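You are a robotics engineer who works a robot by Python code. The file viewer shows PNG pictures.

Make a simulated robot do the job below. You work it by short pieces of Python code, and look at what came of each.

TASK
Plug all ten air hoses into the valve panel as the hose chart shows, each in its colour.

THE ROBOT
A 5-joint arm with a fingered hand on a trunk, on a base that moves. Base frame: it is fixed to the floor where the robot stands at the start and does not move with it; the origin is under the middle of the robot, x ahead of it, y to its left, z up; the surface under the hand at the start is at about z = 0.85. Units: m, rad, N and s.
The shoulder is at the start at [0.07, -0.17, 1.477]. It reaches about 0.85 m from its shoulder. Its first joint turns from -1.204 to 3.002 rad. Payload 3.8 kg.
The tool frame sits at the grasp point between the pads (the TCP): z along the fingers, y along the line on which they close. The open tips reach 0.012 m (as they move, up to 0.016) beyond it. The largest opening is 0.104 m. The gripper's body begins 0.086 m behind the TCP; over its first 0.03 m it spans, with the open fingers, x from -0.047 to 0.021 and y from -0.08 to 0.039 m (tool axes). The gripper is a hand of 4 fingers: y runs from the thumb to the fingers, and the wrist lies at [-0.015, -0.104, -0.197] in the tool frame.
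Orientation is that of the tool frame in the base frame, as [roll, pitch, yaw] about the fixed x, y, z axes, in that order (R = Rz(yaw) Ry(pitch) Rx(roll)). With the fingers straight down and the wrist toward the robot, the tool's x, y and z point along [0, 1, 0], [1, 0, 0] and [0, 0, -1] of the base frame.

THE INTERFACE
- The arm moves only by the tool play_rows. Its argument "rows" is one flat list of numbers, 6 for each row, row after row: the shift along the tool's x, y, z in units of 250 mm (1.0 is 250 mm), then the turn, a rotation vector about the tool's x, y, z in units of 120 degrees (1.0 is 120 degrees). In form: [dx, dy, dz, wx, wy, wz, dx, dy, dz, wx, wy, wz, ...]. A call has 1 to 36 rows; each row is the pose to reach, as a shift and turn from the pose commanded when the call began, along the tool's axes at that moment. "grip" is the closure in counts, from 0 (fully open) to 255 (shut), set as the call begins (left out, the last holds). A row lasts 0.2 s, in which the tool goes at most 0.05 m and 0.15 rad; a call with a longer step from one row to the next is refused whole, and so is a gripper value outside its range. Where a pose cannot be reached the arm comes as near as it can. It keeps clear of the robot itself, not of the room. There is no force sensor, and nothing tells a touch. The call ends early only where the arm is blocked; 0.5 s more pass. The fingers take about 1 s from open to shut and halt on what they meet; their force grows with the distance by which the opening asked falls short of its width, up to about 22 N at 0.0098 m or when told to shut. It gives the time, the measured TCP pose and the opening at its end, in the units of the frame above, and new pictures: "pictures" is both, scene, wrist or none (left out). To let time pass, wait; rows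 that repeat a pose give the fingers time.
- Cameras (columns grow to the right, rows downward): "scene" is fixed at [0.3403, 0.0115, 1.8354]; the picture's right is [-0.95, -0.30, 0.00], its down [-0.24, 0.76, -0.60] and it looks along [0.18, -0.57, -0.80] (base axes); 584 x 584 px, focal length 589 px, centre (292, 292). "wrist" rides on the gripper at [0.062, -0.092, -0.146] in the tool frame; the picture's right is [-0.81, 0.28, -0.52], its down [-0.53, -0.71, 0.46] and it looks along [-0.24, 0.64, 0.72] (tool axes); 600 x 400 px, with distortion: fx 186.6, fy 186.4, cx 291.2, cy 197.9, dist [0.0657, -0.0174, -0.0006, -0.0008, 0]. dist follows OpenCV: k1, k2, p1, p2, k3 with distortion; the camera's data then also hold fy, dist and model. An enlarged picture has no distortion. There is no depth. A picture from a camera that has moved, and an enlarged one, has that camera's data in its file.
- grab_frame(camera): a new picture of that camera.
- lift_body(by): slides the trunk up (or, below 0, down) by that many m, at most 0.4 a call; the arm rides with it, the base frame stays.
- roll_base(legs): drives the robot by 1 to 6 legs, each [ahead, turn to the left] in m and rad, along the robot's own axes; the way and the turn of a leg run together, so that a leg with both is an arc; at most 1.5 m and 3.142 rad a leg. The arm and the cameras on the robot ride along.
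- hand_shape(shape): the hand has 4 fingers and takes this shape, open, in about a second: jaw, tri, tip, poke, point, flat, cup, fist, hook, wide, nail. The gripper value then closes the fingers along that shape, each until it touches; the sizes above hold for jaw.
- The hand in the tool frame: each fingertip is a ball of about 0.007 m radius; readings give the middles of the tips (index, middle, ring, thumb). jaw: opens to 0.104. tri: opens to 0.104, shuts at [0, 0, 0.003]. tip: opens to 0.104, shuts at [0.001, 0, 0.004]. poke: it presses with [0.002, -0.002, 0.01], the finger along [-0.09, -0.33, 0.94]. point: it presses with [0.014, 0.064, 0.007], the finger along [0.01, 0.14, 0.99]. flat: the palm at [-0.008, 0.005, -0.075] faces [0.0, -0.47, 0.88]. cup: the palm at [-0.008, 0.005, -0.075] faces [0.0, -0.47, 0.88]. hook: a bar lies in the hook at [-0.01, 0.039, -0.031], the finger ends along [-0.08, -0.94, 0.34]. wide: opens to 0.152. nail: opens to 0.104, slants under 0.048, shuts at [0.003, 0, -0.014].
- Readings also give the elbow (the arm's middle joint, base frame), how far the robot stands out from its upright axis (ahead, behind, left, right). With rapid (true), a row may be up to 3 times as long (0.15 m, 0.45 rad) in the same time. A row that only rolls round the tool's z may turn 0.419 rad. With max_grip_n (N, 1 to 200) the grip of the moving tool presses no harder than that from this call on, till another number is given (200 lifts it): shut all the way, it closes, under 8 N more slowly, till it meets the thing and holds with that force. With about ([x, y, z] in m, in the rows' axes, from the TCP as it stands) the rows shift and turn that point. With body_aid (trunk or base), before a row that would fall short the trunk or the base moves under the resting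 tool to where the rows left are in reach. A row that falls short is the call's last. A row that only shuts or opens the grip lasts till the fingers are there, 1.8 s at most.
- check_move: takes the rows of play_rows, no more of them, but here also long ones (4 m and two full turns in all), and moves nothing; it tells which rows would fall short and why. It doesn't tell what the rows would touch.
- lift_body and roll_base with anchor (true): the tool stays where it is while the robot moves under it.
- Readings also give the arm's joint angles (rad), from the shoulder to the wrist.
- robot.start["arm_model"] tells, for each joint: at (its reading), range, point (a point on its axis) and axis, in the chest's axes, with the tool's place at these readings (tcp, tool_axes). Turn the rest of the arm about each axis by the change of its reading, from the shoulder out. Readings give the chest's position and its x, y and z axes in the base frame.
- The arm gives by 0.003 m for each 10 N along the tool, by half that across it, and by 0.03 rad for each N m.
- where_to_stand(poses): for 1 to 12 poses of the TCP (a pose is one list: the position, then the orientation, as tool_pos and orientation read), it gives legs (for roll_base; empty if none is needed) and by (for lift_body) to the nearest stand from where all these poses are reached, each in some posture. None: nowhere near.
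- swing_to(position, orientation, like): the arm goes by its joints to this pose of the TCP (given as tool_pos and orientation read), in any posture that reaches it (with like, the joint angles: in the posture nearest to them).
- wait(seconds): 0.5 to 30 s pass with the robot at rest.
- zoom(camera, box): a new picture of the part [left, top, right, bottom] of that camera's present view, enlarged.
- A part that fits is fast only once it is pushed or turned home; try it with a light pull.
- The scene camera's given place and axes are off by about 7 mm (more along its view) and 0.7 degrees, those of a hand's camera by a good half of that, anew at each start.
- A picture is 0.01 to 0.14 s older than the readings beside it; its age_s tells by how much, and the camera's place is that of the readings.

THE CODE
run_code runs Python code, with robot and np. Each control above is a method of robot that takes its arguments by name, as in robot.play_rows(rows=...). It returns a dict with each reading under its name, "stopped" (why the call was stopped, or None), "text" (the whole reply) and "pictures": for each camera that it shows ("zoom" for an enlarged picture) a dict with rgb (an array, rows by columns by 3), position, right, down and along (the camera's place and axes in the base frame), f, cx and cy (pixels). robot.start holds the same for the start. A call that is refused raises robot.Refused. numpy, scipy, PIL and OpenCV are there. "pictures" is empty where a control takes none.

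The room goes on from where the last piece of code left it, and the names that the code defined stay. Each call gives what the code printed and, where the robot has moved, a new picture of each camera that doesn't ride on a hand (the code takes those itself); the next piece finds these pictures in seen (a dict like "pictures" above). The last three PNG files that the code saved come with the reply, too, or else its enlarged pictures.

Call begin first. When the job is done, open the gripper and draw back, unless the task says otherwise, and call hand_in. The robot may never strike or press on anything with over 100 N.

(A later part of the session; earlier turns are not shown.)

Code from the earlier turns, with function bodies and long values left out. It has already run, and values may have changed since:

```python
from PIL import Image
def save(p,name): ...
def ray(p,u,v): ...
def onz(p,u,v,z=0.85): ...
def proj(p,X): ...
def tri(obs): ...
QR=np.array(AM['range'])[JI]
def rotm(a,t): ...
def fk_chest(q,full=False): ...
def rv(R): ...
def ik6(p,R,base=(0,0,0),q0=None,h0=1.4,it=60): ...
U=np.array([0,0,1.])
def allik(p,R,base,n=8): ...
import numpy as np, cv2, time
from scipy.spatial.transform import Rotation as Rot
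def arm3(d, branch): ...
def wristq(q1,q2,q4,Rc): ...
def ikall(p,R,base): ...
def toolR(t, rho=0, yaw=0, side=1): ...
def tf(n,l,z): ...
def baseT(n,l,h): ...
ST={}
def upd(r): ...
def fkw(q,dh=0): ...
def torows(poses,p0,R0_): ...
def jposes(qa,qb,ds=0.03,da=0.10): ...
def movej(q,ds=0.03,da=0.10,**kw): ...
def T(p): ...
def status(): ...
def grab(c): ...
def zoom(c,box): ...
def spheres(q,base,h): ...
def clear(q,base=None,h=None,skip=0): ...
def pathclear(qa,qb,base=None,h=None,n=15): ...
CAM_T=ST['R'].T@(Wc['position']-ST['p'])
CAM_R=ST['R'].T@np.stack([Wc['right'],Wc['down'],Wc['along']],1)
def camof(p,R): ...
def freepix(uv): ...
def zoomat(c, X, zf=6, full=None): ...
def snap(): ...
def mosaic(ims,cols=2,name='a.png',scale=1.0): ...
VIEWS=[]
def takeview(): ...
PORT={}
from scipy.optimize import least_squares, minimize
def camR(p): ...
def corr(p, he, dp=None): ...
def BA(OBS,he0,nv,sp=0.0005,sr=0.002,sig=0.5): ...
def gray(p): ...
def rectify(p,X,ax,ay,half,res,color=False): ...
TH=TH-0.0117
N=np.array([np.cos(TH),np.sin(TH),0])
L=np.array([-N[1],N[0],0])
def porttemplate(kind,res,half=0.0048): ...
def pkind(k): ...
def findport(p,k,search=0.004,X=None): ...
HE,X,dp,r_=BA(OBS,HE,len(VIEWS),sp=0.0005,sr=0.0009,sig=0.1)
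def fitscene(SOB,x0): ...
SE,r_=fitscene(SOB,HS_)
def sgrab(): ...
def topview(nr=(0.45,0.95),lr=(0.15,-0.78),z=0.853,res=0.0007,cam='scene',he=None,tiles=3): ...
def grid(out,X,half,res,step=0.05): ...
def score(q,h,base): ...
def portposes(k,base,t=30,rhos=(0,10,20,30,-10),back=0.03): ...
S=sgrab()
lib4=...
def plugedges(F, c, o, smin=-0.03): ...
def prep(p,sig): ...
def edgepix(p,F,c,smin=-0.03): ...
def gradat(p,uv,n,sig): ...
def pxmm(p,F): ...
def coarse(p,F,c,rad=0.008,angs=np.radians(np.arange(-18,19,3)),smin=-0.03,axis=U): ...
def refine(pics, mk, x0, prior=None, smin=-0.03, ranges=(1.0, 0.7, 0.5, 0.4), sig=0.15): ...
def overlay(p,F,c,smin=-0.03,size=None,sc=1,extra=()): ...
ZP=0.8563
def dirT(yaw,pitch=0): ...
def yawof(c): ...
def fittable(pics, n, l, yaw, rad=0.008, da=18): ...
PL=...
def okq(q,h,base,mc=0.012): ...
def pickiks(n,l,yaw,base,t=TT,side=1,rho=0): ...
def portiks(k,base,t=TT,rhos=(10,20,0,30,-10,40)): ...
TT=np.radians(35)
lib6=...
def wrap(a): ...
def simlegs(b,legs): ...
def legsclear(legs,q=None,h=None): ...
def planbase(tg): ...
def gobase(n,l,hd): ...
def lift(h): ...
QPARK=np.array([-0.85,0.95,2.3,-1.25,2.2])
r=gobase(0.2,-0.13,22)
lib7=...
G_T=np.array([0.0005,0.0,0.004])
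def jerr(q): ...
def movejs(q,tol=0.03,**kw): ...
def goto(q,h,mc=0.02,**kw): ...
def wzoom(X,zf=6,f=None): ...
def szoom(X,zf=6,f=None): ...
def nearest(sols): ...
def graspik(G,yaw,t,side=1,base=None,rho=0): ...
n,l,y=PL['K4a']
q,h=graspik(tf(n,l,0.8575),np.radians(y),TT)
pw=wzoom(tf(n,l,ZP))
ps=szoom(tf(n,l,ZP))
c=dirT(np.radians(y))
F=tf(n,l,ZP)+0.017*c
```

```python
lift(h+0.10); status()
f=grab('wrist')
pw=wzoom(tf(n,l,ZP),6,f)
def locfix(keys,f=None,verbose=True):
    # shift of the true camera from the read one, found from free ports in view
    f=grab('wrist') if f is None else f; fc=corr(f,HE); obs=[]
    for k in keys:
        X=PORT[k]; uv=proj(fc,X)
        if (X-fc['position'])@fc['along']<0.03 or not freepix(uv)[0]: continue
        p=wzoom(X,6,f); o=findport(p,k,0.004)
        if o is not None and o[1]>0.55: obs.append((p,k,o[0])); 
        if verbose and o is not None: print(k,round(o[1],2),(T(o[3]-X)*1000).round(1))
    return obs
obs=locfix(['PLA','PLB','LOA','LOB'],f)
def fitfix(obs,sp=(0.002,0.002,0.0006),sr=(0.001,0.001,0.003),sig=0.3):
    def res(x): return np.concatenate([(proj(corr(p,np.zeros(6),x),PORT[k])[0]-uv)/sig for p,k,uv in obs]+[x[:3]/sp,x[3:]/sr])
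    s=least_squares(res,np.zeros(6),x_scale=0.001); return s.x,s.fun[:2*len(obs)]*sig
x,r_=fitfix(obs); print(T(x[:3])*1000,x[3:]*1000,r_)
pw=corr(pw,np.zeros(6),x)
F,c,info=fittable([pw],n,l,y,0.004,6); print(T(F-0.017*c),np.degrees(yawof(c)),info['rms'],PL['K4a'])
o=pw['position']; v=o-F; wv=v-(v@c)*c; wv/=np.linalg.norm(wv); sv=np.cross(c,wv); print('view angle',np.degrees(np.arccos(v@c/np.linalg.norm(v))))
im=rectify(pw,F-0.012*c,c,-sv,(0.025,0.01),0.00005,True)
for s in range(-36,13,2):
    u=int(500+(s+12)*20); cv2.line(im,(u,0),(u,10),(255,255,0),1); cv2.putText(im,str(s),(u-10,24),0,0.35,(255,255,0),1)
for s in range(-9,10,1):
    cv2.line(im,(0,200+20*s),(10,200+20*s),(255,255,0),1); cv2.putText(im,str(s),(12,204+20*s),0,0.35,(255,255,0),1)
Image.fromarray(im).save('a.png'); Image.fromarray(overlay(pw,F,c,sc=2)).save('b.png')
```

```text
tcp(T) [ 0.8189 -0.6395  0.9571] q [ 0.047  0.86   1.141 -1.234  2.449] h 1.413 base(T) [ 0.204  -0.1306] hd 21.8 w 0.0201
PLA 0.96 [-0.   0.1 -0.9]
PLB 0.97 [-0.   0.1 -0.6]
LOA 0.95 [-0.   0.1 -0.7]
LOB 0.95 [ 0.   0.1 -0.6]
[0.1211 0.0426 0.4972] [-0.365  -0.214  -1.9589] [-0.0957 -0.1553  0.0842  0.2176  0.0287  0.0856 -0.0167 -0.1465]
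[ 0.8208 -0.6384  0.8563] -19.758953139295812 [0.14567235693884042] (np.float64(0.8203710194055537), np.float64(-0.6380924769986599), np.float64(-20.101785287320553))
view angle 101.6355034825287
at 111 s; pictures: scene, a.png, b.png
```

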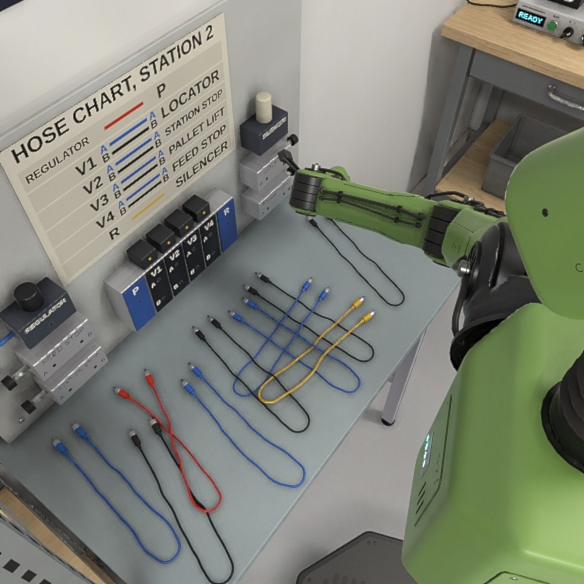

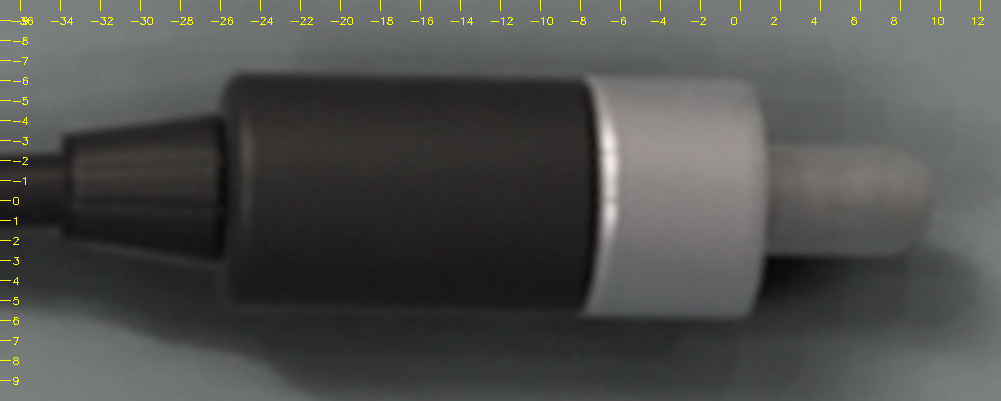

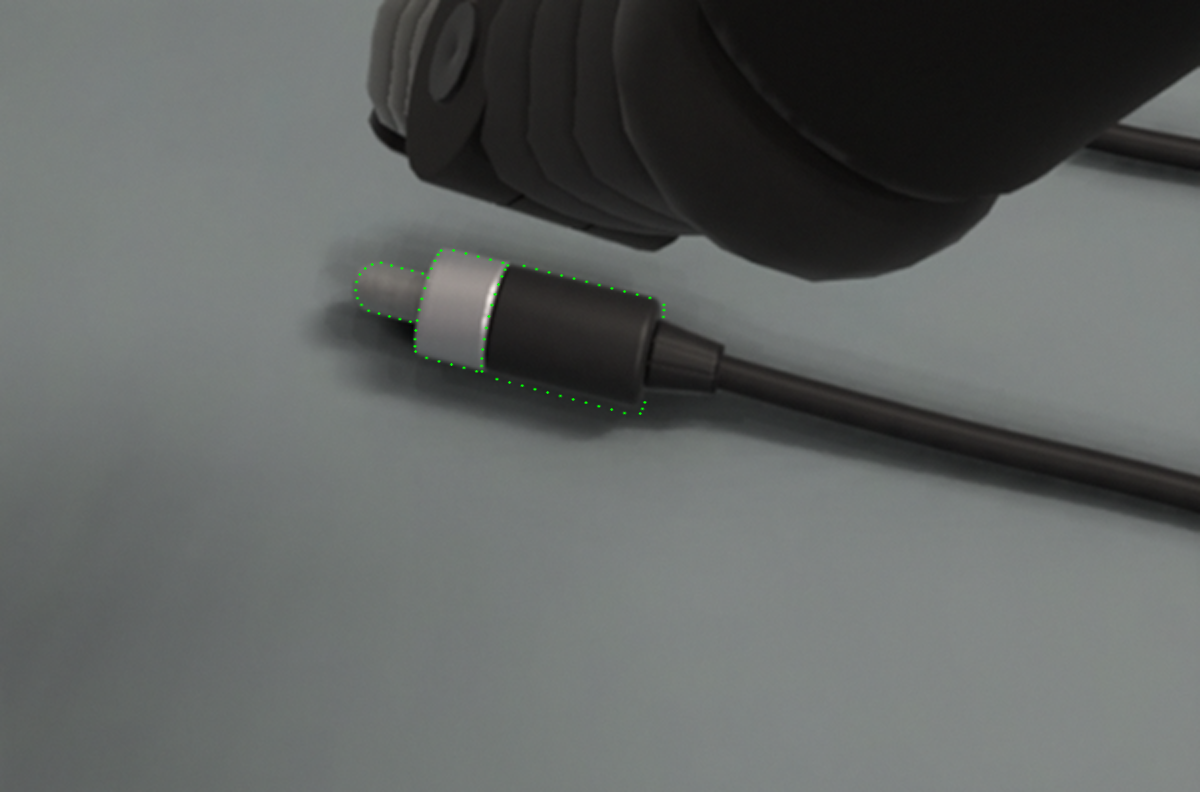

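```python
lib4=lib4.replace('RB,RR,RN=0.00625,0.0060,0.0027','RB,RR,RN=0.0058,0.00597,0.0027').replace('arc(-0.008,RB,A,1,3)','arc(-0.0079,RB,A,1,3)').replace('-0.026,RB','-0.0257,RB*0.95').replace('ZP=0.8563','ZP=0.8561')
exec(lib4)
F,c,info=fittable([pw],n,l,y,0.004,6); print(T(F-0.017*c),np.degrees(yawof(c)),info['rms'],info['used'])
lib8=r'''
def movel(p,R=None,ds=0.02,da=0.08,**kw):
    # straight move of the TCP from the read pose to p,R
    p0,R0_=ST['p'],ST['R']; R=R0_ if R is None else R; w=rv(R@R0_.T)
    k=int(max(np.linalg.norm(p-p0)/ds,np.linalg.norm(w)/da))+1
    P=[(p0+(p-p0)*s,Rot.from_rotvec(w*s).as_matrix()@R0_) for s in np.linspace(0,1,k+1)[1:]]
    r=upd(robot.play_rows(rows=torows(P,p0,R0_),**kw)); ex=extra(r)
    if ex: print(ex)
    return r
def extra(r): return [l for l in r['text'].split('\n') if not any(l.startswith(k) for k in r.keys())]
def liftby(d): return upd(robot.lift_body(by=float(d)))
def Gw(): return ST['p']+ST['R']@G_T
def grip(g,n=None,rows=1):
    kw={} if n is None else dict(max_grip_n=n)
    return upd(robot.play_rows(rows=[0]*6*rows,grip=int(g),**kw))
'''
exec(lib8)
G=F-0.017*c; G[2]=0.8577; R=toolR(TT,0,yawof(c))
liftby(G[2]+0.02-Gw()[2]); print(T(Gw()))
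movel(G+0.02*U-R@G_T,R); print(T(Gw()-G),rv(ST['R']@R.T),ST['cp'][2])
liftby(G[2]+0.005-Gw()[2]); print(T(Gw()-G),rv(ST['R']@R.T),ST['r']['fingertips'])
a=wzoom(G)
liftby(G[2]-Gw()[2]); print(T(Gw()-G),rv(ST['R']@R.T),ST['r']['fingertips'])
b=wzoom(G)
mosaic([overlay(a,F,c),overlay(b,F,c)],2,'a.png')
```

```text
[ 0.8206 -0.6389  0.8561] -18.37296208647884 [0.11507492368514756] [0.9225369166373261]
[ 0.82   -0.6393  0.8802]
[-0.0005  0.0003  0.0183] [ 0.0015  0.0011 -0.0052] 1.3393
[-0.0002  0.0005  0.0062] [ 0.0028  0.0001 -0.0051] [[0.0006, 0.0179, 0.0032], [-0.0091, -0.0039, -0.0469], [-0.025, -0.0068, -0.0553], [0.0003, -0.0193, 0.0031]]
[-0.0011  0.0008  0.0006] [-0.0024 -0.0008 -0.0045] [[0.0006, 0.0179, 0.0032], [-0.0091, -0.0039, -0.0469], [-0.025, -0.0068, -0.0553], [0.001, -0.0186, 0.0037]]
at 114 s; pictures: scene, a.png
```

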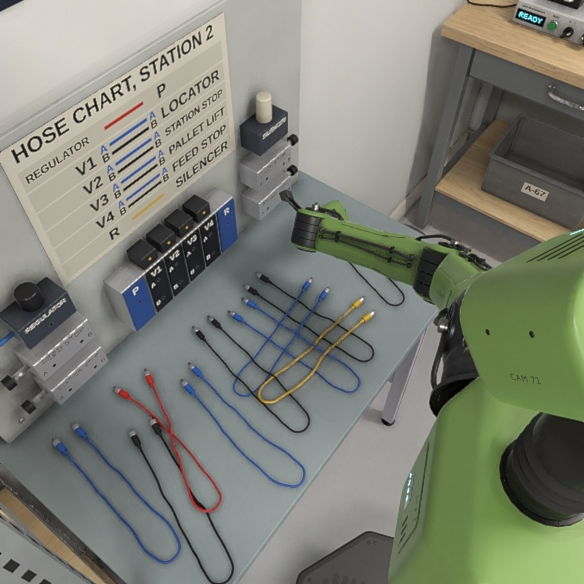

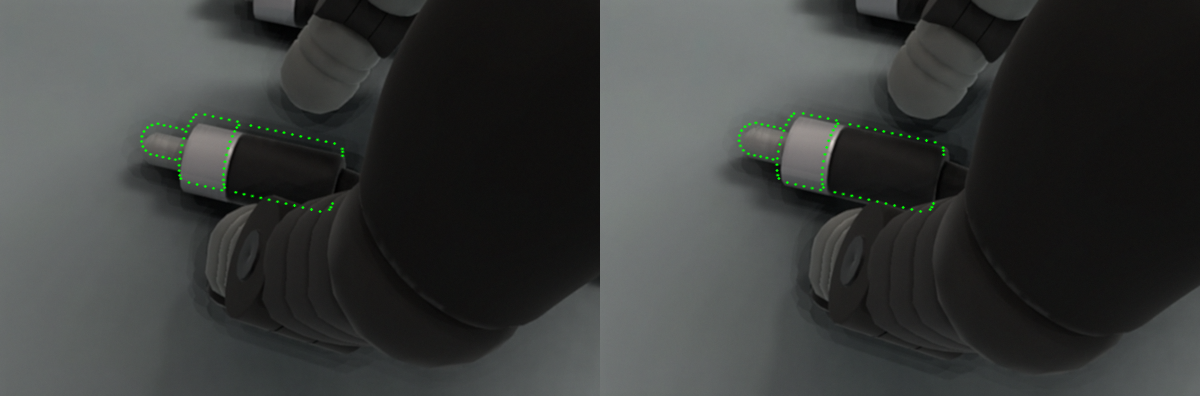

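```python
print(T(a['position']),T(b['position']),a['age_s'],b['age_s'],a['cy'],b['cy'])
def rest(t=0.5): return upd(robot.wait(seconds=t))
rest(); print(T(Gw()-G),rv(ST['R']@R.T),ST['r']['fingertips'])
b=wzoom(G); print(T(b['position']))
obs=locfix(['PLA','PLB','LOA','LOB']); x,r_=fitfix(obs); print(T(x[:3])*1000,x[3:]*1000,r_)
b=corr(b,np.zeros(6),x)
mosaic([overlay(b,F,c,sc=2,extra=[ST['p']+ST['R']@np.array(ST['r']['fingertips'][i]) for i in (0,3)])],1,'a.png')
```

```text
[ 0.8137 -0.5349  1.0192] [ 0.8123 -0.5351  1.0149] 0.028 0.043 -24.9 -17.5
[0.0009 0.0016 0.0015] [ 0.0003 -0.0017 -0.0046] [[0.0016, 0.0179, 0.0027], [-0.0094, -0.002, -0.047], [-0.0248, -0.0069, -0.0563], [0.0012, -0.0165, 0.0032]]
[ 0.8142 -0.5345  1.0144]
PLA 0.95 [ 0.   0.5 -0.1]
PLB 0.96 [ 0.   1.1 -0. ]
[-0.5901 -0.1886  0.832 ] [-0.1707 -0.0999 -1.4285] [-0.0154  0.0139  0.0237 -0.0361]
at 115 s; pictures: scene, a.png
```

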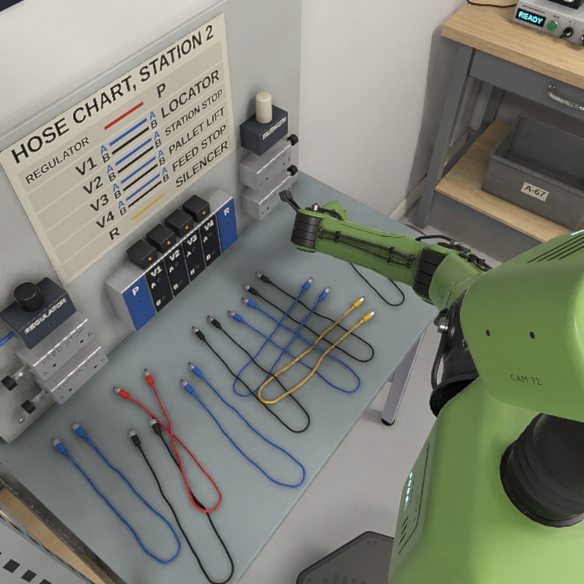

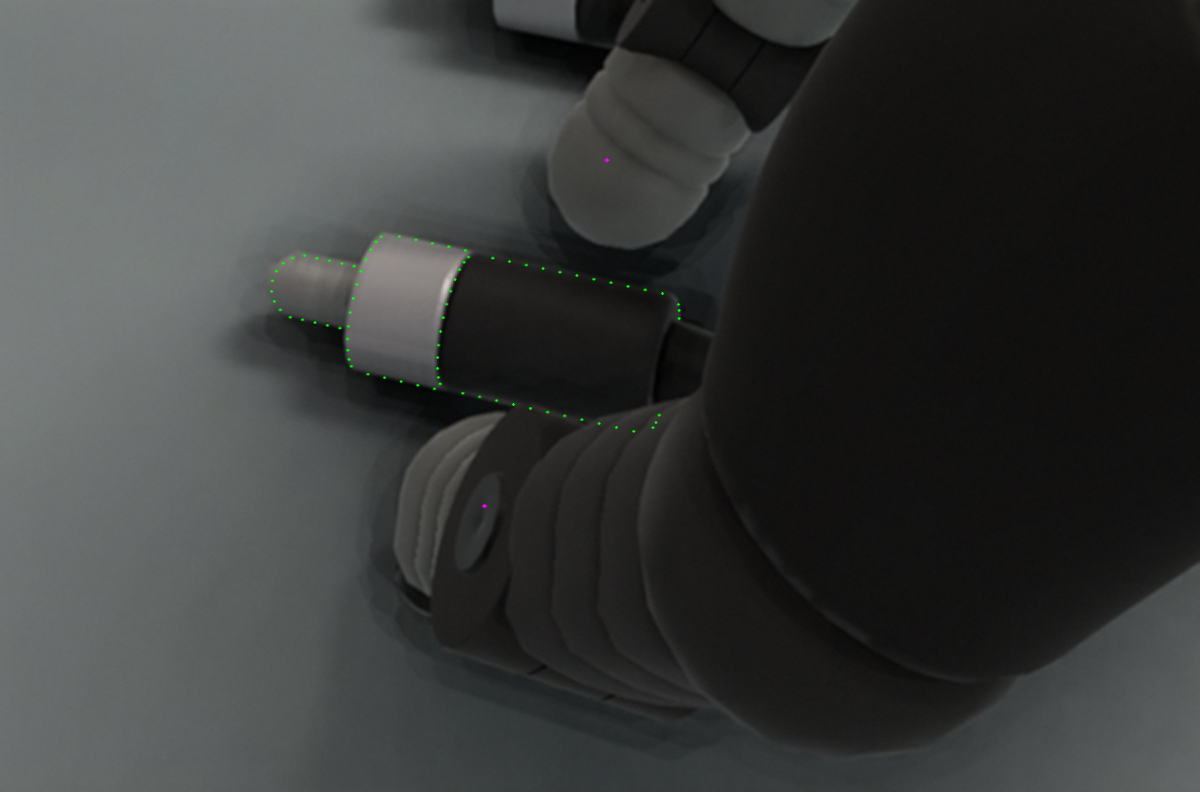

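```python
p11=corr(VIEWS[11]['z']['R'],HE,dp[11]); c11=corr(VIEWS[11]['z']['C'],HE,dp[11])
fs=grab('scene')
for k,pv in (('B4a',p11),('B4b',p11),('K3b',p11),('K3a',p11),('K2a',c11),('K2b',c11),('R1b',c11)):
    n_,l_,y_=PL[k]; ps=szoom(tf(n_,l_,ZP),6,fs); cc=dirT(np.radians(y_)); F_=tf(n_,l_,ZP)+0.017*cc
    mk=lambda x:[(tf(*x[:3]),dirT(x[3],x[4]))]*2
    x_,info=refine([ps,pv],mk,np.r_[T(F_),np.radians(y_),0],ranges=(1.5,1,0.7,0.5))
    print(k,x_[:3],np.degrees(x_[3:]),np.round(info['rms'],2))
```

```text
B4a [ 0.7296 -0.5017  0.8561] [-82.7854  -0.2332] [0.16 0.28]
B4b [ 0.6871 -0.5032  0.8562] [-83.9307  -1.1289] [0.16 0.24]
K3b [ 0.8248 -0.4471  0.8563] [-0.4823  0.8979] [0.19 0.28]
K3a [ 0.8244 -0.407   0.8563] [-0.5988  1.594 ] [0.19 0.27]
K2a [ 0.8374 -0.2657  0.8563] [-13.1941   1.1073] [0.15 0.25]
K2b [ 0.8313 -0.3034  0.8561] [-8.905   0.7036] [0.16 0.25]
R1b [ 0.8444 -0.1393  0.8561] [-24.185    1.2754] [0.12 0.24]
at 115 s; pictures: 201_zoom.png, 202_zoom.png, 203_zoom.png
```

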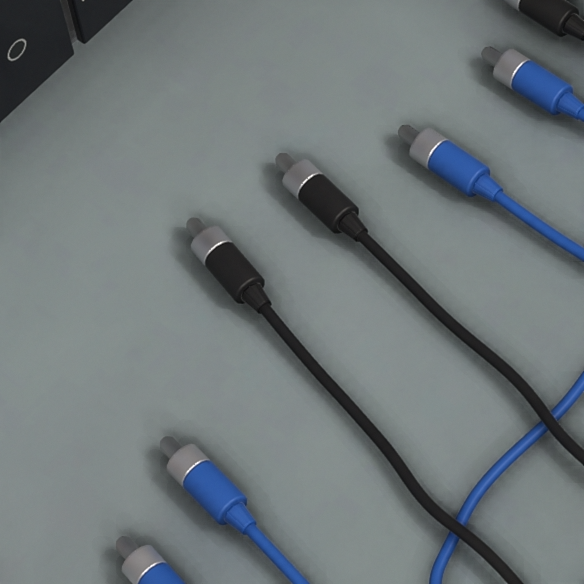

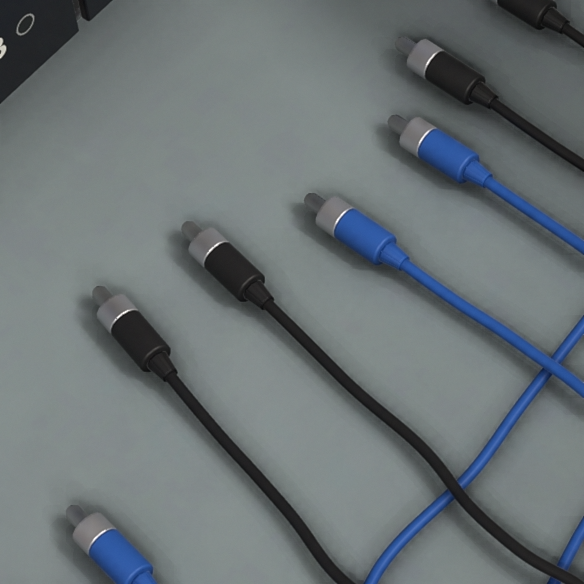

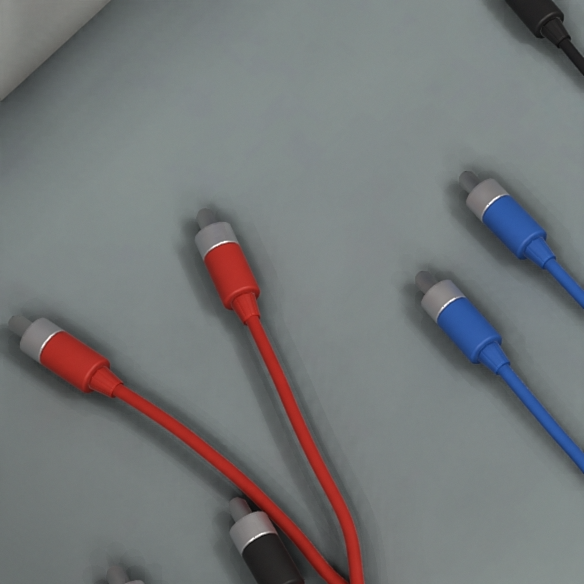

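```python
def shift(d,**kw): return movel(ST['p']+d,**kw)
def fixnow(keys,verbose=False):
    obs=locfix(keys,verbose=verbose)
    if not obs: return np.zeros(6)
    x,r_=fitfix(obs); return x
TB=[215,165,315,232]
def tipzoom(): return corr(zoom('wrist',[240,195,340,262]),HE)
ims=[tipzoom()]
shift(-0.0025*U-0.001*L); rest(); x=fixnow(['PLA','PLB']); print(T(Gw()-G)*1000,T(Gw()+x[:3]-G)*1000,ST['r']['fingertips'],ST['cp'][2])
ims.append(tipzoom())
grip(255,8); rest(); print(ST['w'],ST['r']['fingertips'],T(Gw()-G)*1000)
ims.append(tipzoom())
grip(255,200); rest(); print(ST['w'],ST['r']['fingertips'],T(Gw()-G)*1000)
ims.append(tipzoom())
mosaic(ims,2,'a.png')
```

```text
[ 0.2846 -1.2345  1.2187] [ 0.9388 -1.2057  2.4001] [[-0.0003, 0.0191, 0.0042], [-0.0082, -0.0048, -0.0465], [-0.0247, -0.0069, -0.0552], [0.0011, -0.0213, 0.0025]] 1.3209
0.0077 [[0.0005, 0.011, 0.0039], [-0.0088, -0.0031, -0.0494], [-0.025, -0.0071, -0.0569], [0.0021, -0.0104, 0.0033]] [-0.0648 -0.3052  2.0187]
0.0064 [[0.0028, 0.0091, 0.0041], [-0.008, -0.0028, -0.0574], [-0.0253, -0.0043, -0.0661], [0.0018, -0.0105, 0.0025]] [-0.7529  0.3973  0.0187]
at 119 s; pictures: scene, a.png
```

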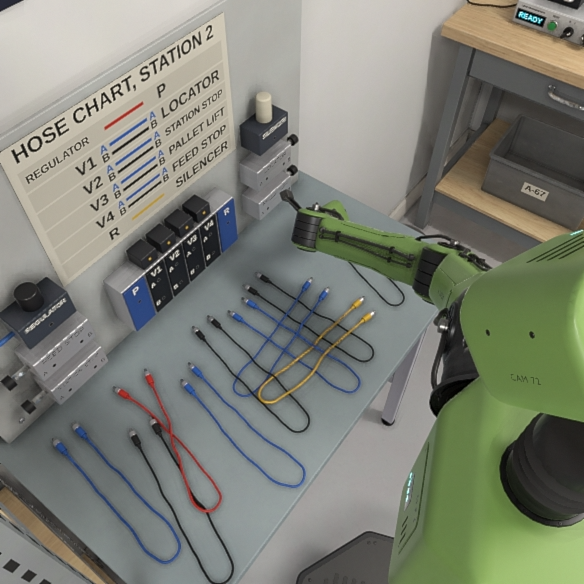

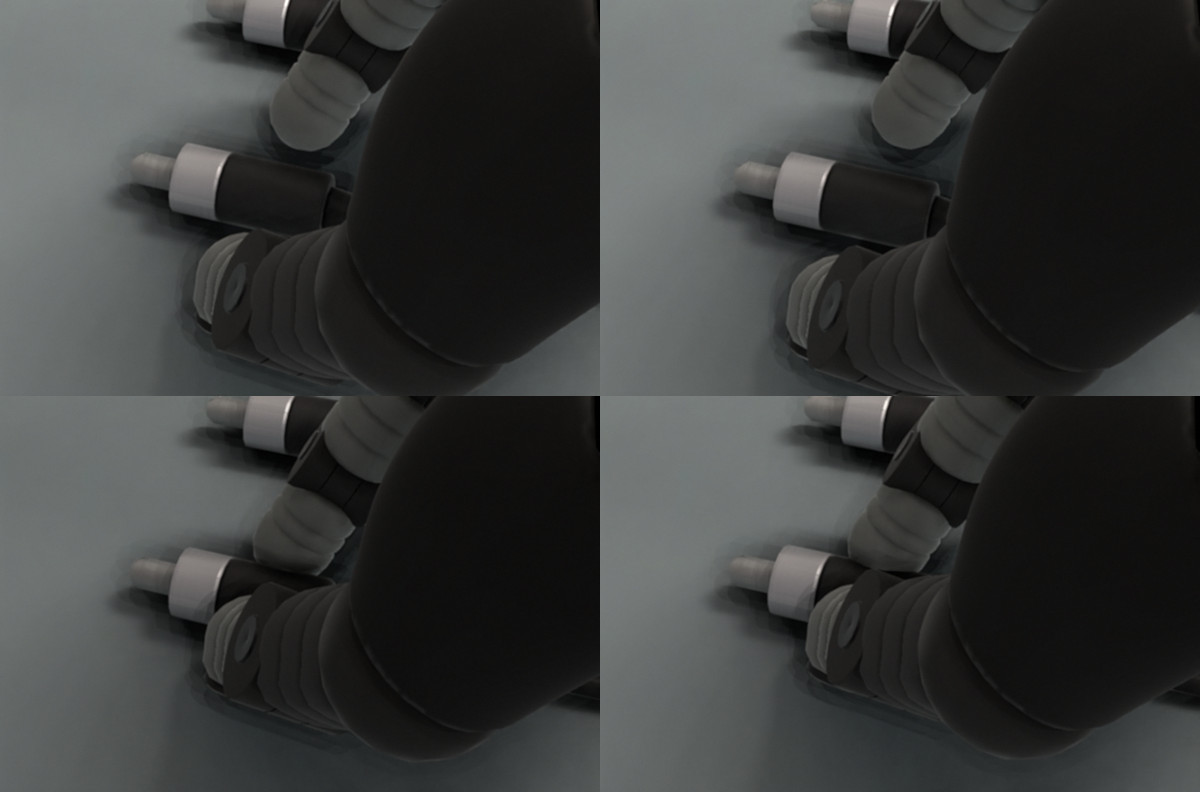

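```python
liftby(0.008); rest(); ims=[tipzoom()]; print(ST['w'],ST['r']['fingertips'],T(Gw()-G)*1000)
liftby(0.03); rest(); ims.append(tipzoom()); print(ST['w'],ST['r']['fingertips'],T(Gw()-G)*1000)
mosaic(ims,2,'a.png')
```

```text
0.0071 [[0.0019, 0.006, 0.003], [-0.0081, -0.0043, -0.0491], [-0.0246, -0.007, -0.0571], [0.0016, -0.0058, 0.0012]] [-0.3977 -0.0005  6.5133]
0.0 [[0.0018, 0.003, 0.004], [-0.0081, -0.0035, -0.0496], [-0.0251, -0.0071, -0.057], [-0.0003, -0.0053, 0.0026]] [-0.8869 -1.0192 34.2971]
at 122 s; pictures: scene, a.png
```

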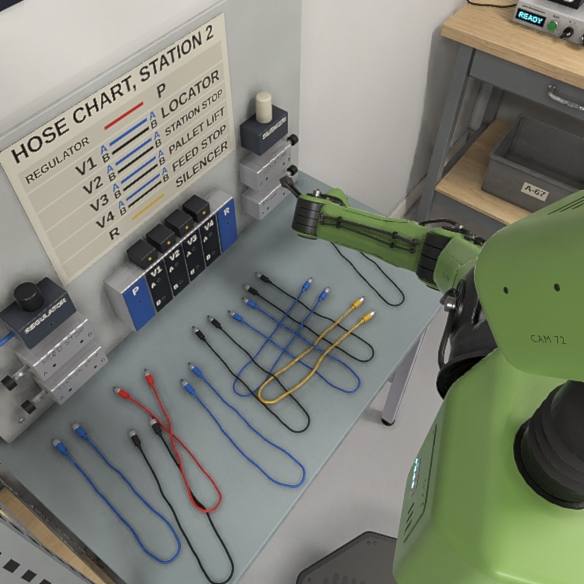

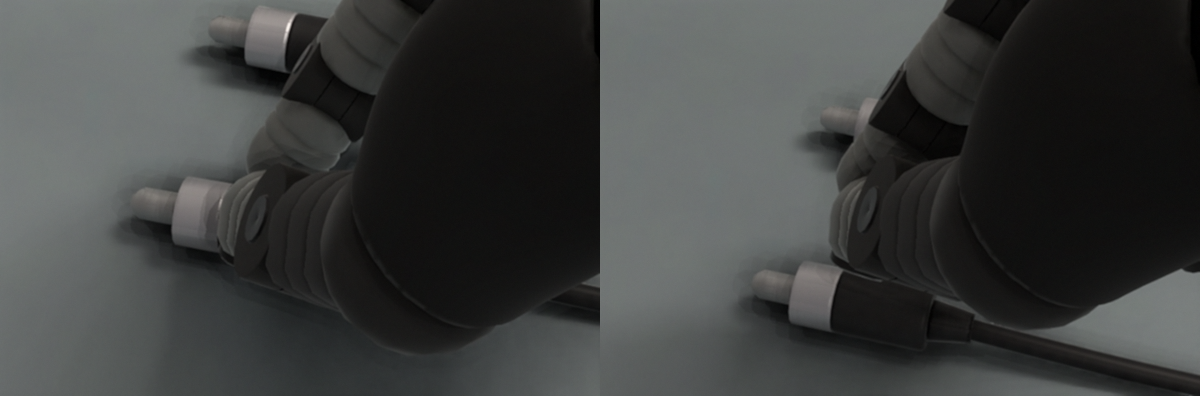

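```python
grip(200); lift(1.47)
SC=sgrab()['position']; best=[]
rng=np.random.default_rng(2)
def f_(q):
    p,R=fkw(q); v=SC-p; d=np.linalg.norm(v)
    return np.r_[(v/d-R[:,0]),(T(p)-[0.62,-0.25,1.25])*1.5]
for i in range(40):
    s=least_squares(f_,np.clip(ST['q']+rng.normal(0,0.7,5),QR[:,0]+0.11,QR[:,1]-0.11),bounds=(QR[:,0]+0.1,QR[:,1]-0.1))
    best.append((s.cost,s.x))
best.sort(key=lambda b:b[0]); seen_=[]
for c_,q in best:
    if any(np.abs(q-o).max()<0.1 for o in seen_): continue
    seen_.append(q); print(round(c_,4),q,T(fkw(q)[0]),pathclear(ST['q'],q),proj(S,fkw(q)[0]))
```

```text
0.0 [-0.8549  2.3004  1.6898  1.1623  2.3102] [ 0.62 -0.25  1.25] -0.016 [[273.7546 258.9997]]
at 124 s; pictures: scene
```

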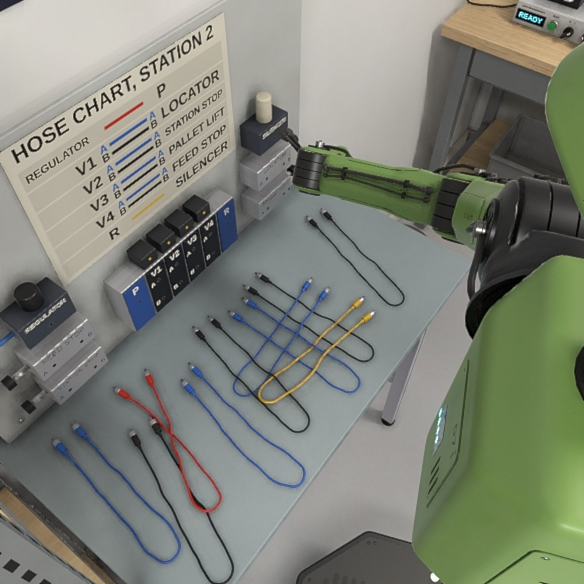

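```python
print(clear(ST['q']))
qs=seen_[0]; print(pathclear(ST['q'],QPARK),[min(clear(ST['q']+(QPARK-ST['q'])*s).values()) for s in (0.1,0.2,0.5)],pathclear(QPARK,qs))
movejs(QPARK); 
if pathclear(QPARK,qs)>0.05: movejs(qs)
rest(); status()
def sideview():
    rest(); X=ST['p']+ST['R']@np.array([0,0,-0.018]); p=szoom(X)
    im=rectify(p,X,ST['R'][:,1],ST['R'][:,2],(0.05,0.035),0.00017,True)
    for zz in range(-50,20,10):
        v=int((zz/1000+0.018+0.035)/0.00017); cv2.line(im,(0,v),(10,v),(255,255,0),1); cv2.putText(im,str(zz),(12,v+4),0,0.4,(255,255,0),1)
    for yy in range(-40,50,10):
        u=int((yy/1000+0.05)/0.00017); cv2.line(im,(u,im.shape[0]-10),(u,im.shape[0]),(255,255,0),1); cv2.putText(im,str(yy),(u-8,im.shape[0]-14),0,0.4,(255,255,0),1)
    print(ST['w'],ST['r']['fingertips']); return im
ims=[]
grip(226); ims.append(sideview())
upd(robot.hand_shape(shape='tri')); grip(226); ims.append(sideview())
upd(robot.hand_shape(shape='nail')); grip(200); ims.append(sideview()); grip(226); ims.append(sideview())
mosaic(ims,2,'a.png')
```

```text
{'table': 0.14521712019803767, 'panel': 0.08684077429561446, 'blocks': 0.04184138121398777, 'rack': 0.37651652902146115}
0.04184138121398777 [0.05674141190850859, 0.07479496115584852, 0.12940463756387932] 0.1041932561439804
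tcp(T) [ 0.6204 -0.2508  1.2531] q [-0.853  2.3    1.691  1.166  2.309] h 1.469 base(T) [ 0.2025 -0.1312] hd 21.8 w 0.0233
0.0117 [[0.0004, 0.0135, 0.0043], [-0.0087, -0.0041, -0.0474], [-0.0251, -0.007, -0.0556], [0.0007, -0.0129, 0.0029]]
0.011 [[0.0091, 0.0123, 0.0039], [-0.0091, 0.0137, 0.0033], [-0.0257, -0.0069, -0.0547], [-0.0001, -0.0139, 0.0033]]
0.0219 [[0.0025, 0.0184, -0.0139], [-0.0092, -0.0037, -0.0476], [-0.0257, -0.0069, -0.0547], [0.0018, -0.0195, -0.0151]]
0.0117 [[0.0031, 0.0134, -0.0141], [-0.0092, -0.0037, -0.0476], [-0.0243, -0.0069, -0.0545], [0.0032, -0.0136, -0.0145]]
at 147 s; pictures: scene, a.png
```

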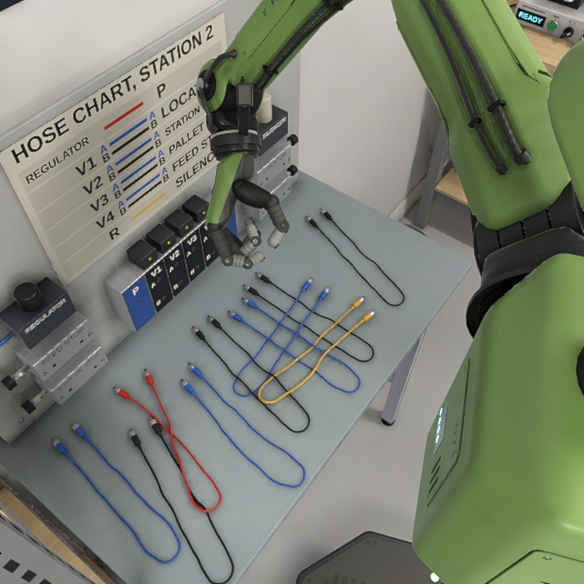

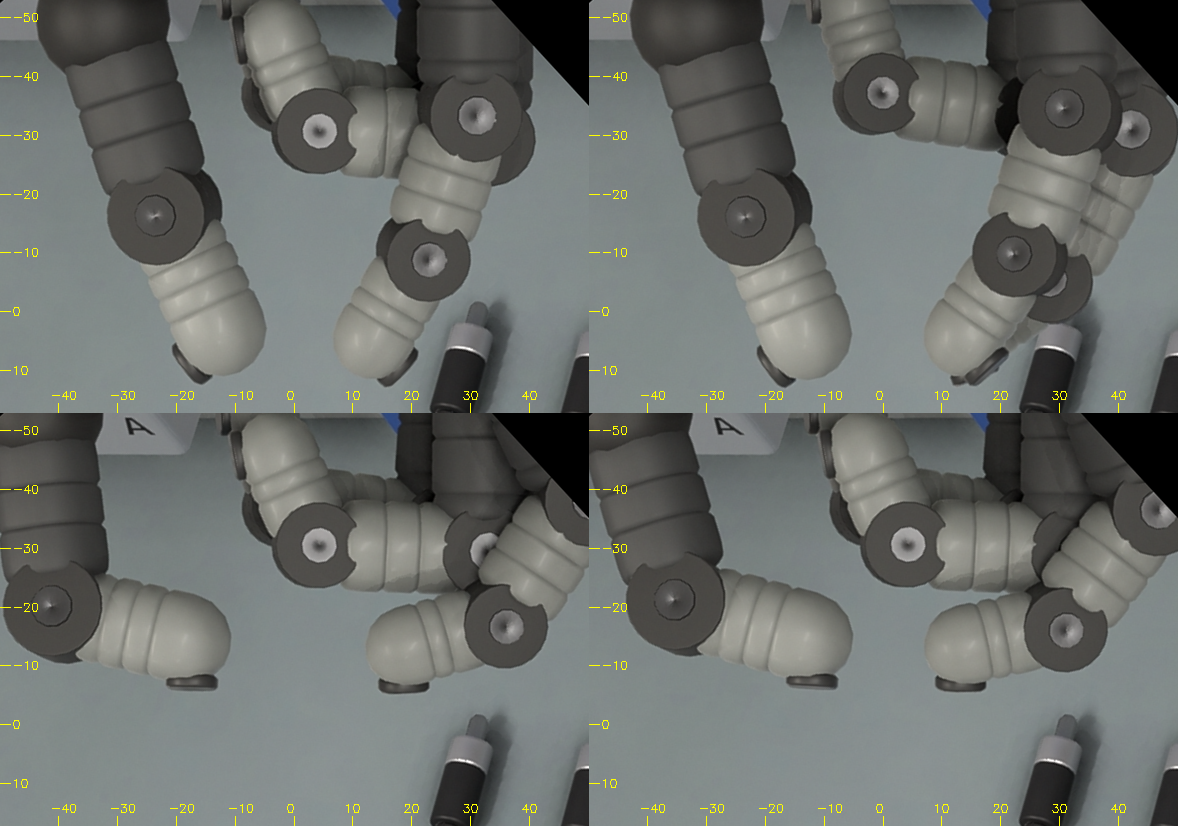

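```python
upd(robot.hand_shape(shape='tip')); grip(200,200)
movejs(QPARK)
def seeplug(k,rad=0.006,da=12,cam='scene',fix=None):
    n,l,y=PL[k]; X=tf(n,l,ZP)
    p=szoom(X) if cam=='scene' else wzoom(X)
    if fix is not None: p=corr(p,np.zeros(6),fix)
    F,c,info=fittable([p],n,l,y,rad,da); G=F-0.017*c
    PL[k]=(G@N,G@L,np.degrees(yawof(c))); print(k,cam,np.round(PL[k],4),np.round(info['rms'],2),np.round(info['used'],2))
    return F,c,overlay(p,F,c,size=300,sc=1.5 if cam=='scene' else 1)
n,l,y=PL['K4a']
q,h=graspik(tf(n,l,0.859),np.radians(y),TT); print(q,h)
goto(q,h+0.10); rest()
x=fixnow(['PLA','PLB','LOA','LOB']); F,c,im=seeplug('K4a',cam='wrist',fix=x)
G=F-0.017*c; G[2]=0.857; R=toolR(TT,0,yawof(c))
liftby(G[2]+0.015-Gw()[2]); rest()
movel(G+0.015*U-R@G_T,R); rest(); print(T(Gw()-G),rv(ST['R']@R.T),ST['cp'][2])
liftby(G[2]-Gw()[2]); rest(); x=fixnow(['PLA','PLB']); print(T(Gw()-G)*1000,T(Gw()+x[:3]-G)*1000,ST['r']['fingertips'])
ims=[tipzoom()]
grip(255,5); rest(); print(ST['w'],ST['r']['fingertips'],T(Gw()-G)*1000)
ims.append(tipzoom())
liftby(0.010); rest(); ims.append(tipzoom()); print(ST['w'],ST['r']['fingertips'],T(Gw()-G)*1000)
liftby(0.02); rest(); ims.append(tipzoom()); print(ST['w'],ST['r']['fingertips'],T(Gw()-G)*1000)
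mosaic(ims,2,'a.png')
```

```text
[ 0.0462  0.8587  1.1383 -1.2292  2.4492] 1.318967297320646
K4a wrist [  0.8208  -0.6384 -16.3804] [0.11] [0.92]
[0.0025 0.0002 0.0151] [-0.0056  0.0015 -0.0021] 1.3363
[2.9049 0.8121 0.6324] [3.372  1.3752 1.7823] [[0.0013, 0.0158, 0.0037], [-0.0079, -0.0038, -0.0483], [-0.0244, -0.0073, -0.0553], [0.0005, -0.017, 0.003]]
0.0044 [[0.0011, 0.0087, 0.0041], [-0.0085, -0.0041, -0.0501], [-0.0247, -0.0069, -0.0581], [0.0014, -0.0118, 0.0028]] [2.166  2.2539 1.5323]
0.0024 [[0.0006, 0.0098, 0.0054], [-0.0083, -0.0033, -0.0545], [-0.0249, -0.0065, -0.0616], [0.0006, -0.0121, 0.0045]] [1.5943 0.8467 9.7272]
0.0036 [[0.0006, 0.0098, 0.0054], [-0.0083, -0.0033, -0.0545], [-0.0249, -0.0061, -0.0609], [0.0017, -0.0121, 0.003]] [ 1.514   1.3478 29.4272]
at 171 s; pictures: scene, a.png
```

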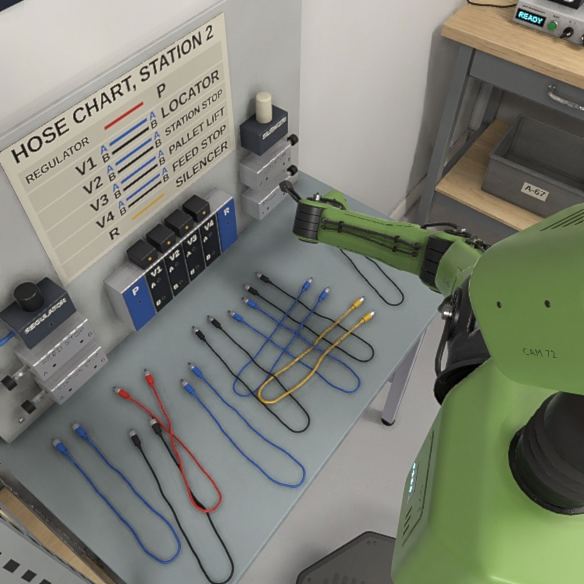

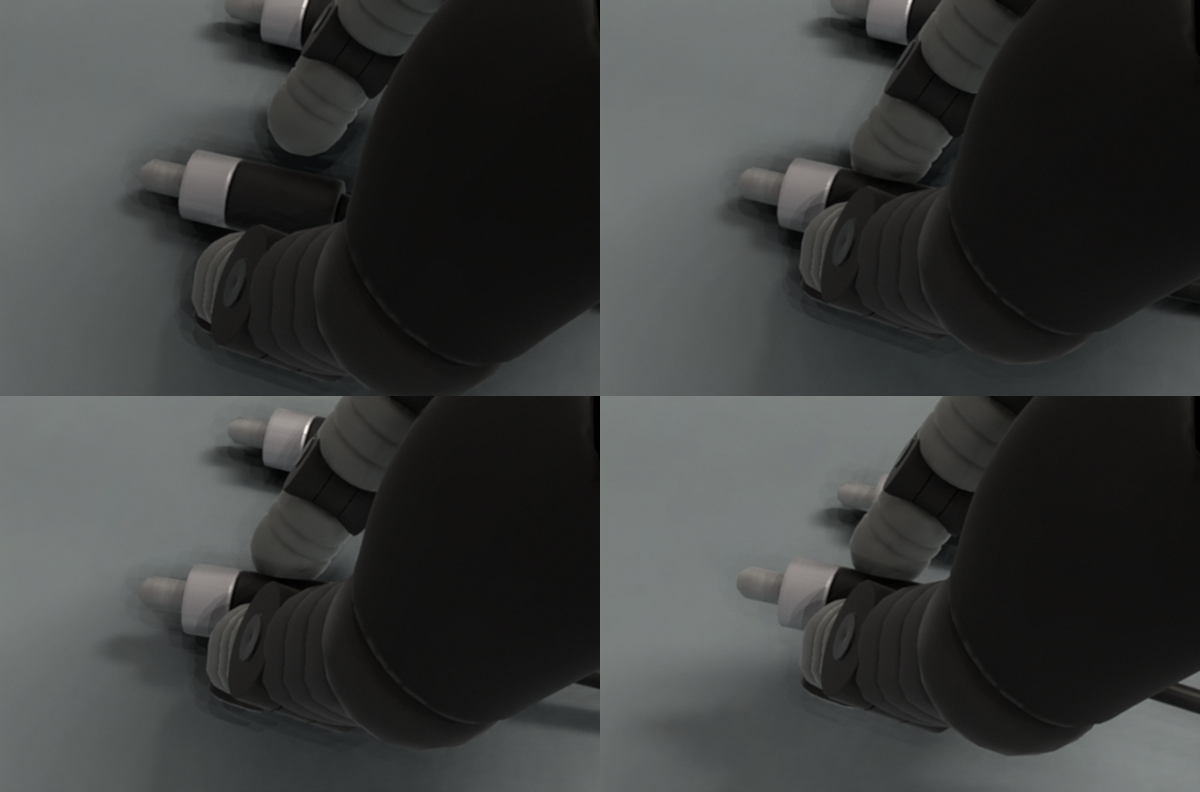

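```python
CAMC_T=CAM_T+CAM_R@HE[:3]; CAMC_R=CAM_R@Rot.from_rotvec(HE[3:]).as_matrix()
# mean of the mounting over the stored views
_a=[(v['st']['R'].T@(v['full']['position']-v['st']['p']),v['st']['R'].T@camR(v['full'])) for v in VIEWS]
CAM_T=np.mean([a for a,b in _a],0); CAM_R=Rot.from_matrix([b for a,b in _a]).mean().as_matrix(); print(CAM_T,np.std([a for a,b in _a],0))
CAMC_T=CAM_T+CAM_R@HE[:3]; CAMC_R=CAM_R@Rot.from_rotvec(HE[3:]).as_matrix()
def intool(p):
    o={k:v for k,v in p.items() if not k.startswith('_')}; o.update(position=CAMC_T,right=CAMC_R[:,0],down=CAMC_R[:,1],along=CAMC_R[:,2]); return o
def toolpose(p):
    # tool pose that belongs to a corrected wrist picture
    R=camR(p)@CAMC_R.T; return p['position']-R@CAMC_T,R
def cdir(a,b): return np.array([np.cos(a)*np.cos(b),np.sin(b),np.sin(a)*np.cos(b)])
def fithand(p,x0=None,search=True,smin=-0.0125,pg=(0.0015,0.002)):
    # x: F in the tool frame, pitch a (0 = along tool x), side angle b
    if x0 is None: x0=np.r_[np.array([0.001,-0.001,0.006])+0.016*cdir(TT,0),TT,0]
    F,c=np.array(x0[:3]),cdir(*x0[3:])
    if search:
        v=p['position']-F; v/=np.linalg.norm(v); ax=v-(v@c)*c; ax/=np.linalg.norm(ax)
        F,c,_=coarse(p,F,c,0.005,np.radians(np.arange(-15,16,3)),smin,ax)
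        x0=np.r_[F,np.arctan2(c[2],c[0]),np.arcsin(c[1])]
    def prior(x):
        c=cdir(*x[3:]); d=np.array([0.001,-0.001,0.0055])-x[:3]; d=d-(d@c)*c
        return np.array([d[1]/pg[0],(d@np.cross(c,[0,1,0]))/pg[1],x[4]/0.1])
    x,info=refine([p],lambda x:[(x[:3],cdir(*x[3:]))],x0,prior,smin,ranges=(1.2,0.8,0.5,0.4))
    return x,info
def showx(x,info):
    c=cdir(*x[3:]); d=np.array([0.001,-0.001,0.004])-x[:3]; s=d@c; off=s*c-d
    cov=np.linalg.inv(info['J'].T@info['J'])
    print('F',(x[:3]*1000).round(1),'pitch %.1f side %.1f'%tuple(np.degrees(x[3:5])),'grip at %.1f'%(s*1000),'axis off y %.1f out %.1f'%(off[1]*1000,off@np.cross(c,[0,1,0])*1000),'rms',np.round(info['rms'],2),np.round(info['used'],2),'sd',(np.sqrt(np.diag(cov))*[1e3,1e3,1e3,57,57]).round(1))
ims=[]
for i in range(2):
    p=intool(tipzoom()); x,info=fithand(p); showx(x,info); ims.append(overlay(p,x[:3],cdir(*x[3:]),-0.0125,size=500,sc=2)); rest(3)
mosaic(ims,2,'a.png')
```

```text
[ 0.062  -0.092  -0.1467] [0.001  0.0009 0.0007]
F [11.3 -2.1 14.3] pitch 32.7 side -1.6 grip at -14.3 axis off y -0.7 out 3.1 rms [0.09] [0.75] sd [0.3 0.6 1.1 0.8 0.5]
F [11.3 -2.  14.3] pitch 32.7 side -1.7 grip at -14.3 axis off y -0.6 out 3.1 rms [0.09] [0.76] sd [0.3 0.6 1.1 0.8 0.5]
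at 177 s; pictures: scene, a.png
```

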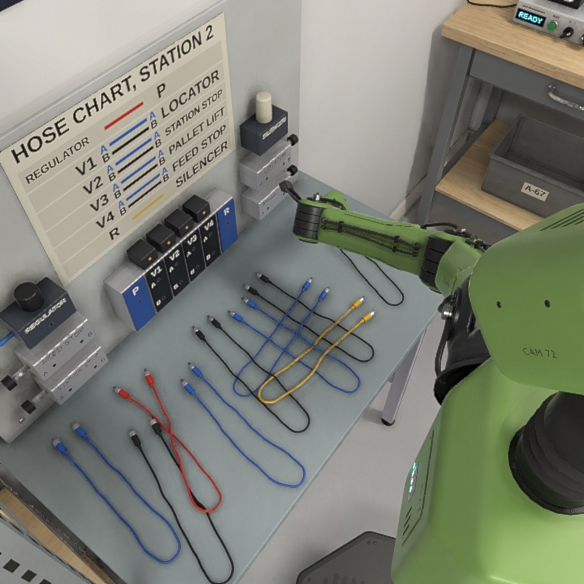

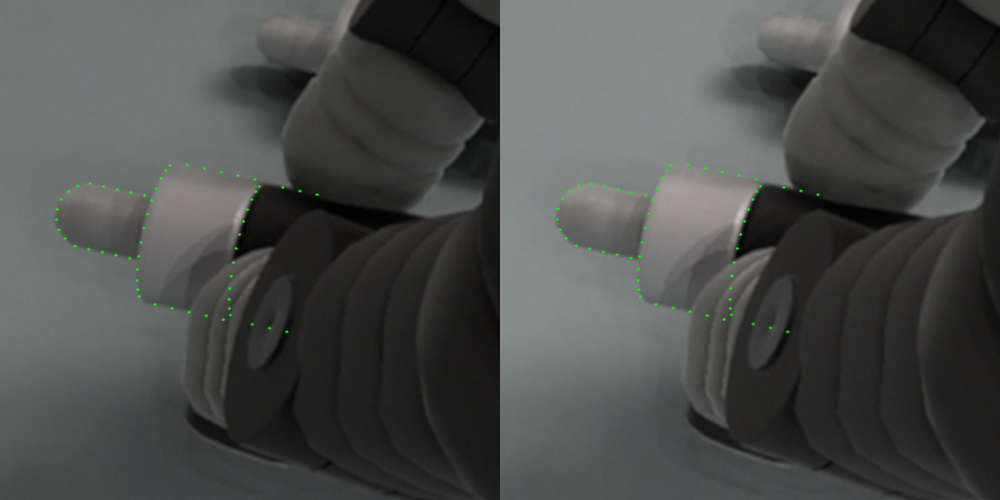

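```python
f=grab('wrist'); print(ST['R'].T@(f['position']-ST['p']))
CAM_T=ST['R'].T@(f['position']-ST['p']); CAM_R=ST['R'].T@camR(f); print(CAM_R)
CAMC_T=CAM_T+CAM_R@HE[:3]; CAMC_R=CAM_R@Rot.from_rotvec(HE[3:]).as_matrix()
lib9=r'''
def minrot(a,b):
    v=np.cross(a,b); s=np.linalg.norm(v)
    return np.eye(3) if s<1e-9 else rotm(v/s,np.arctan2(s,a@b))
def insR(x,rho,cw=None):
    cw=N if cw is None else cw
    R=toolR(x[3]); R=minrot(R@cdir(*x[3:5]),N)@R; return minrot(N,cw)@rotm(N,rho)@R
def insiks(k,x,back,rhos=range(-20,46,5),base=None,mc=0.005):
    base=ST['base'] if base is None else base; out=[]
    for rho in rhos:
        R=insR(x,np.radians(rho)); p=PORT[k]-back*N-R@x[:3]
        for q,h in ikall(p,R,base):
            if okq(q,h,base,mc): out.append((rho,q,h))
    return out
def solve5(q0,Ft,ct,dF,dR):
    # joints (trunk fixed) that shift tool point Ft by dF and turn tool direction ct by dR (world)
    p,R=fkw(q0); F1=p+R@Ft+dF; c1=dR@R@ct; q=np.array(q0,float)
    for it in range(30):
        pc,Rc,pts,axs=fk_chest(q,True); cR=ST['cR']
        F=ST['cp']+cR@(pc+Rc@Ft); c=cR@Rc@ct
        e=np.r_[F1-F,0.1*(c1-c)]
        if np.linalg.norm(e)<1e-7: break
        J=np.vstack([cR@np.cross(axs,pc+Rc@Ft-pts).T,0.1*cR@np.cross(axs,Rc@ct).T])
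        q=q+np.linalg.solve(J.T@J+1e-9*np.eye(5),J.T@e)
    assert np.linalg.norm(e)<1e-4,'solve5 failed'
    return q
def move5(Ft,ct,dF,dw=np.zeros(3),ds=0.01,hold=0,**kw):
    k=int(max(np.linalg.norm(dF)/ds,np.linalg.norm(dw)/0.05))+1; q=ST['q']; q0=q; P=[]
    for s in np.linspace(0,1,k+1)[1:]:
        qn=solve5(q0,Ft,ct,dF*s,Rot.from_rotvec(np.array(dw)*s).as_matrix()); assert np.abs(qn-q).max()<0.25,'jump'; q=qn; P.append(fkw(q))
    r=upd(robot.play_rows(rows=torows(P+P[-1:]*hold,*fkw(q0)),**kw)); ex=extra(r)
    if ex: print(ex)
    return r
'''
exec(lib9)
p=intool(tipzoom()); x,info=fithand(p); showx(x,info); XH=x
sol=insiks('PLB',XH,0.03); print([(r_,q.round(2),round(h,3)) for r_,q,h in sol])
```

```text
[ 0.0633 -0.0907 -0.1463]
[[-0.81   -0.5337 -0.243 ]
 [ 0.2771 -0.7135  0.6436]
 [-0.5169  0.4539  0.7258]]
F [12.7 -1.2 14.5] pitch 32.9 side -1.8 grip at -15.5 axis off y 0.3 out 2.4 rms [0.09] [0.75] sd [0.3 0.6 1.  0.8 0.5]
[(-20, array([-0.15,  1.15,  1.62, -1.47,  2.27]), np.float64(1.233)), (-15, array([-0.13,  1.07,  1.52, -1.36,  2.28]), np.float64(1.277)), (-10, array([-0.1 ,  0.99,  1.41, -1.24,  2.28]), np.float64(1.324)), (-5, array([-0.05,  0.91,  1.26, -1.09,  2.26]), np.float64(1.374)), (0, array([ 0.03,  0.82,  1.04, -0.91,  2.22]), np.float64(1.427))]
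at 177 s; pictures: 292_zoom.png
```

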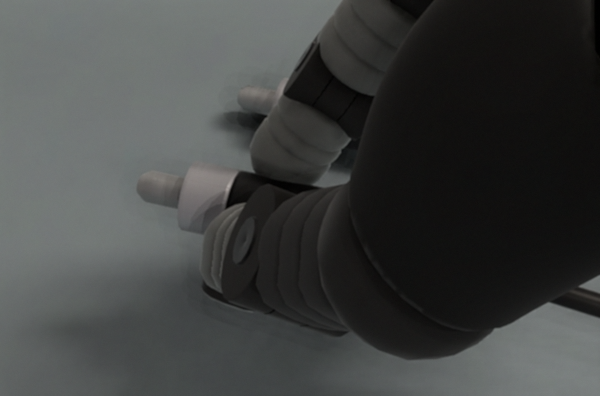

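```python
CAM_T=np.array([0.0621,-0.0919,-0.1462]); CAM_R=Rot.from_matrix([b for a,b in _a]).mean().as_matrix()
CAMC_T=CAM_T+CAM_R@HE[:3]; CAMC_R=CAM_R@Rot.from_rotvec(HE[3:]).as_matrix()
p=intool(tipzoom()); XH,info=fithand(p)
rho,q,h=[s for s in insiks('PLB',XH,0.03) if s[0]==-5][0]
lift(h); print([round(min(clear(ST['q']+(q-ST['q'])*s).values()),3) for s in np.linspace(0,1,6)])
movejs(q,ds=0.015,da=0.06); rest(); status()
Fw=ST['p']+ST['R']@XH[:3]; print(T(Fw-PORT['PLB']))
ps=szoom(Fw); pw=tipzoom(); p=intool(pw); x,info=fithand(p,XH); showx(x,info)
mosaic([overlay(p,x[:3],cdir(*x[3:]),-0.0125),overlay(ps,Fw,ST['R']@cdir(*x[3:])),grab('wrist')],2,'a.png')
```

```text
[0.043, 0.043, 0.043, 0.041, 0.038, 0.036]
tcp(T) [ 0.8384 -0.616   0.9369] q [-0.044  0.909  1.253 -1.089  2.25 ] h 1.377 base(T) [ 0.2025 -0.131 ] hd 21.8 w 0.0038
[-0.0292 -0.001   0.0032]
F [10.9 -2.5 14.7] pitch 31.7 side -4.2 grip at -14.1 axis off y -0.5 out 3.9 rms [0.13] [0.85] sd [0.3 0.6 1.  0.8 0.6]
at 180 s; pictures: scene, a.png
```

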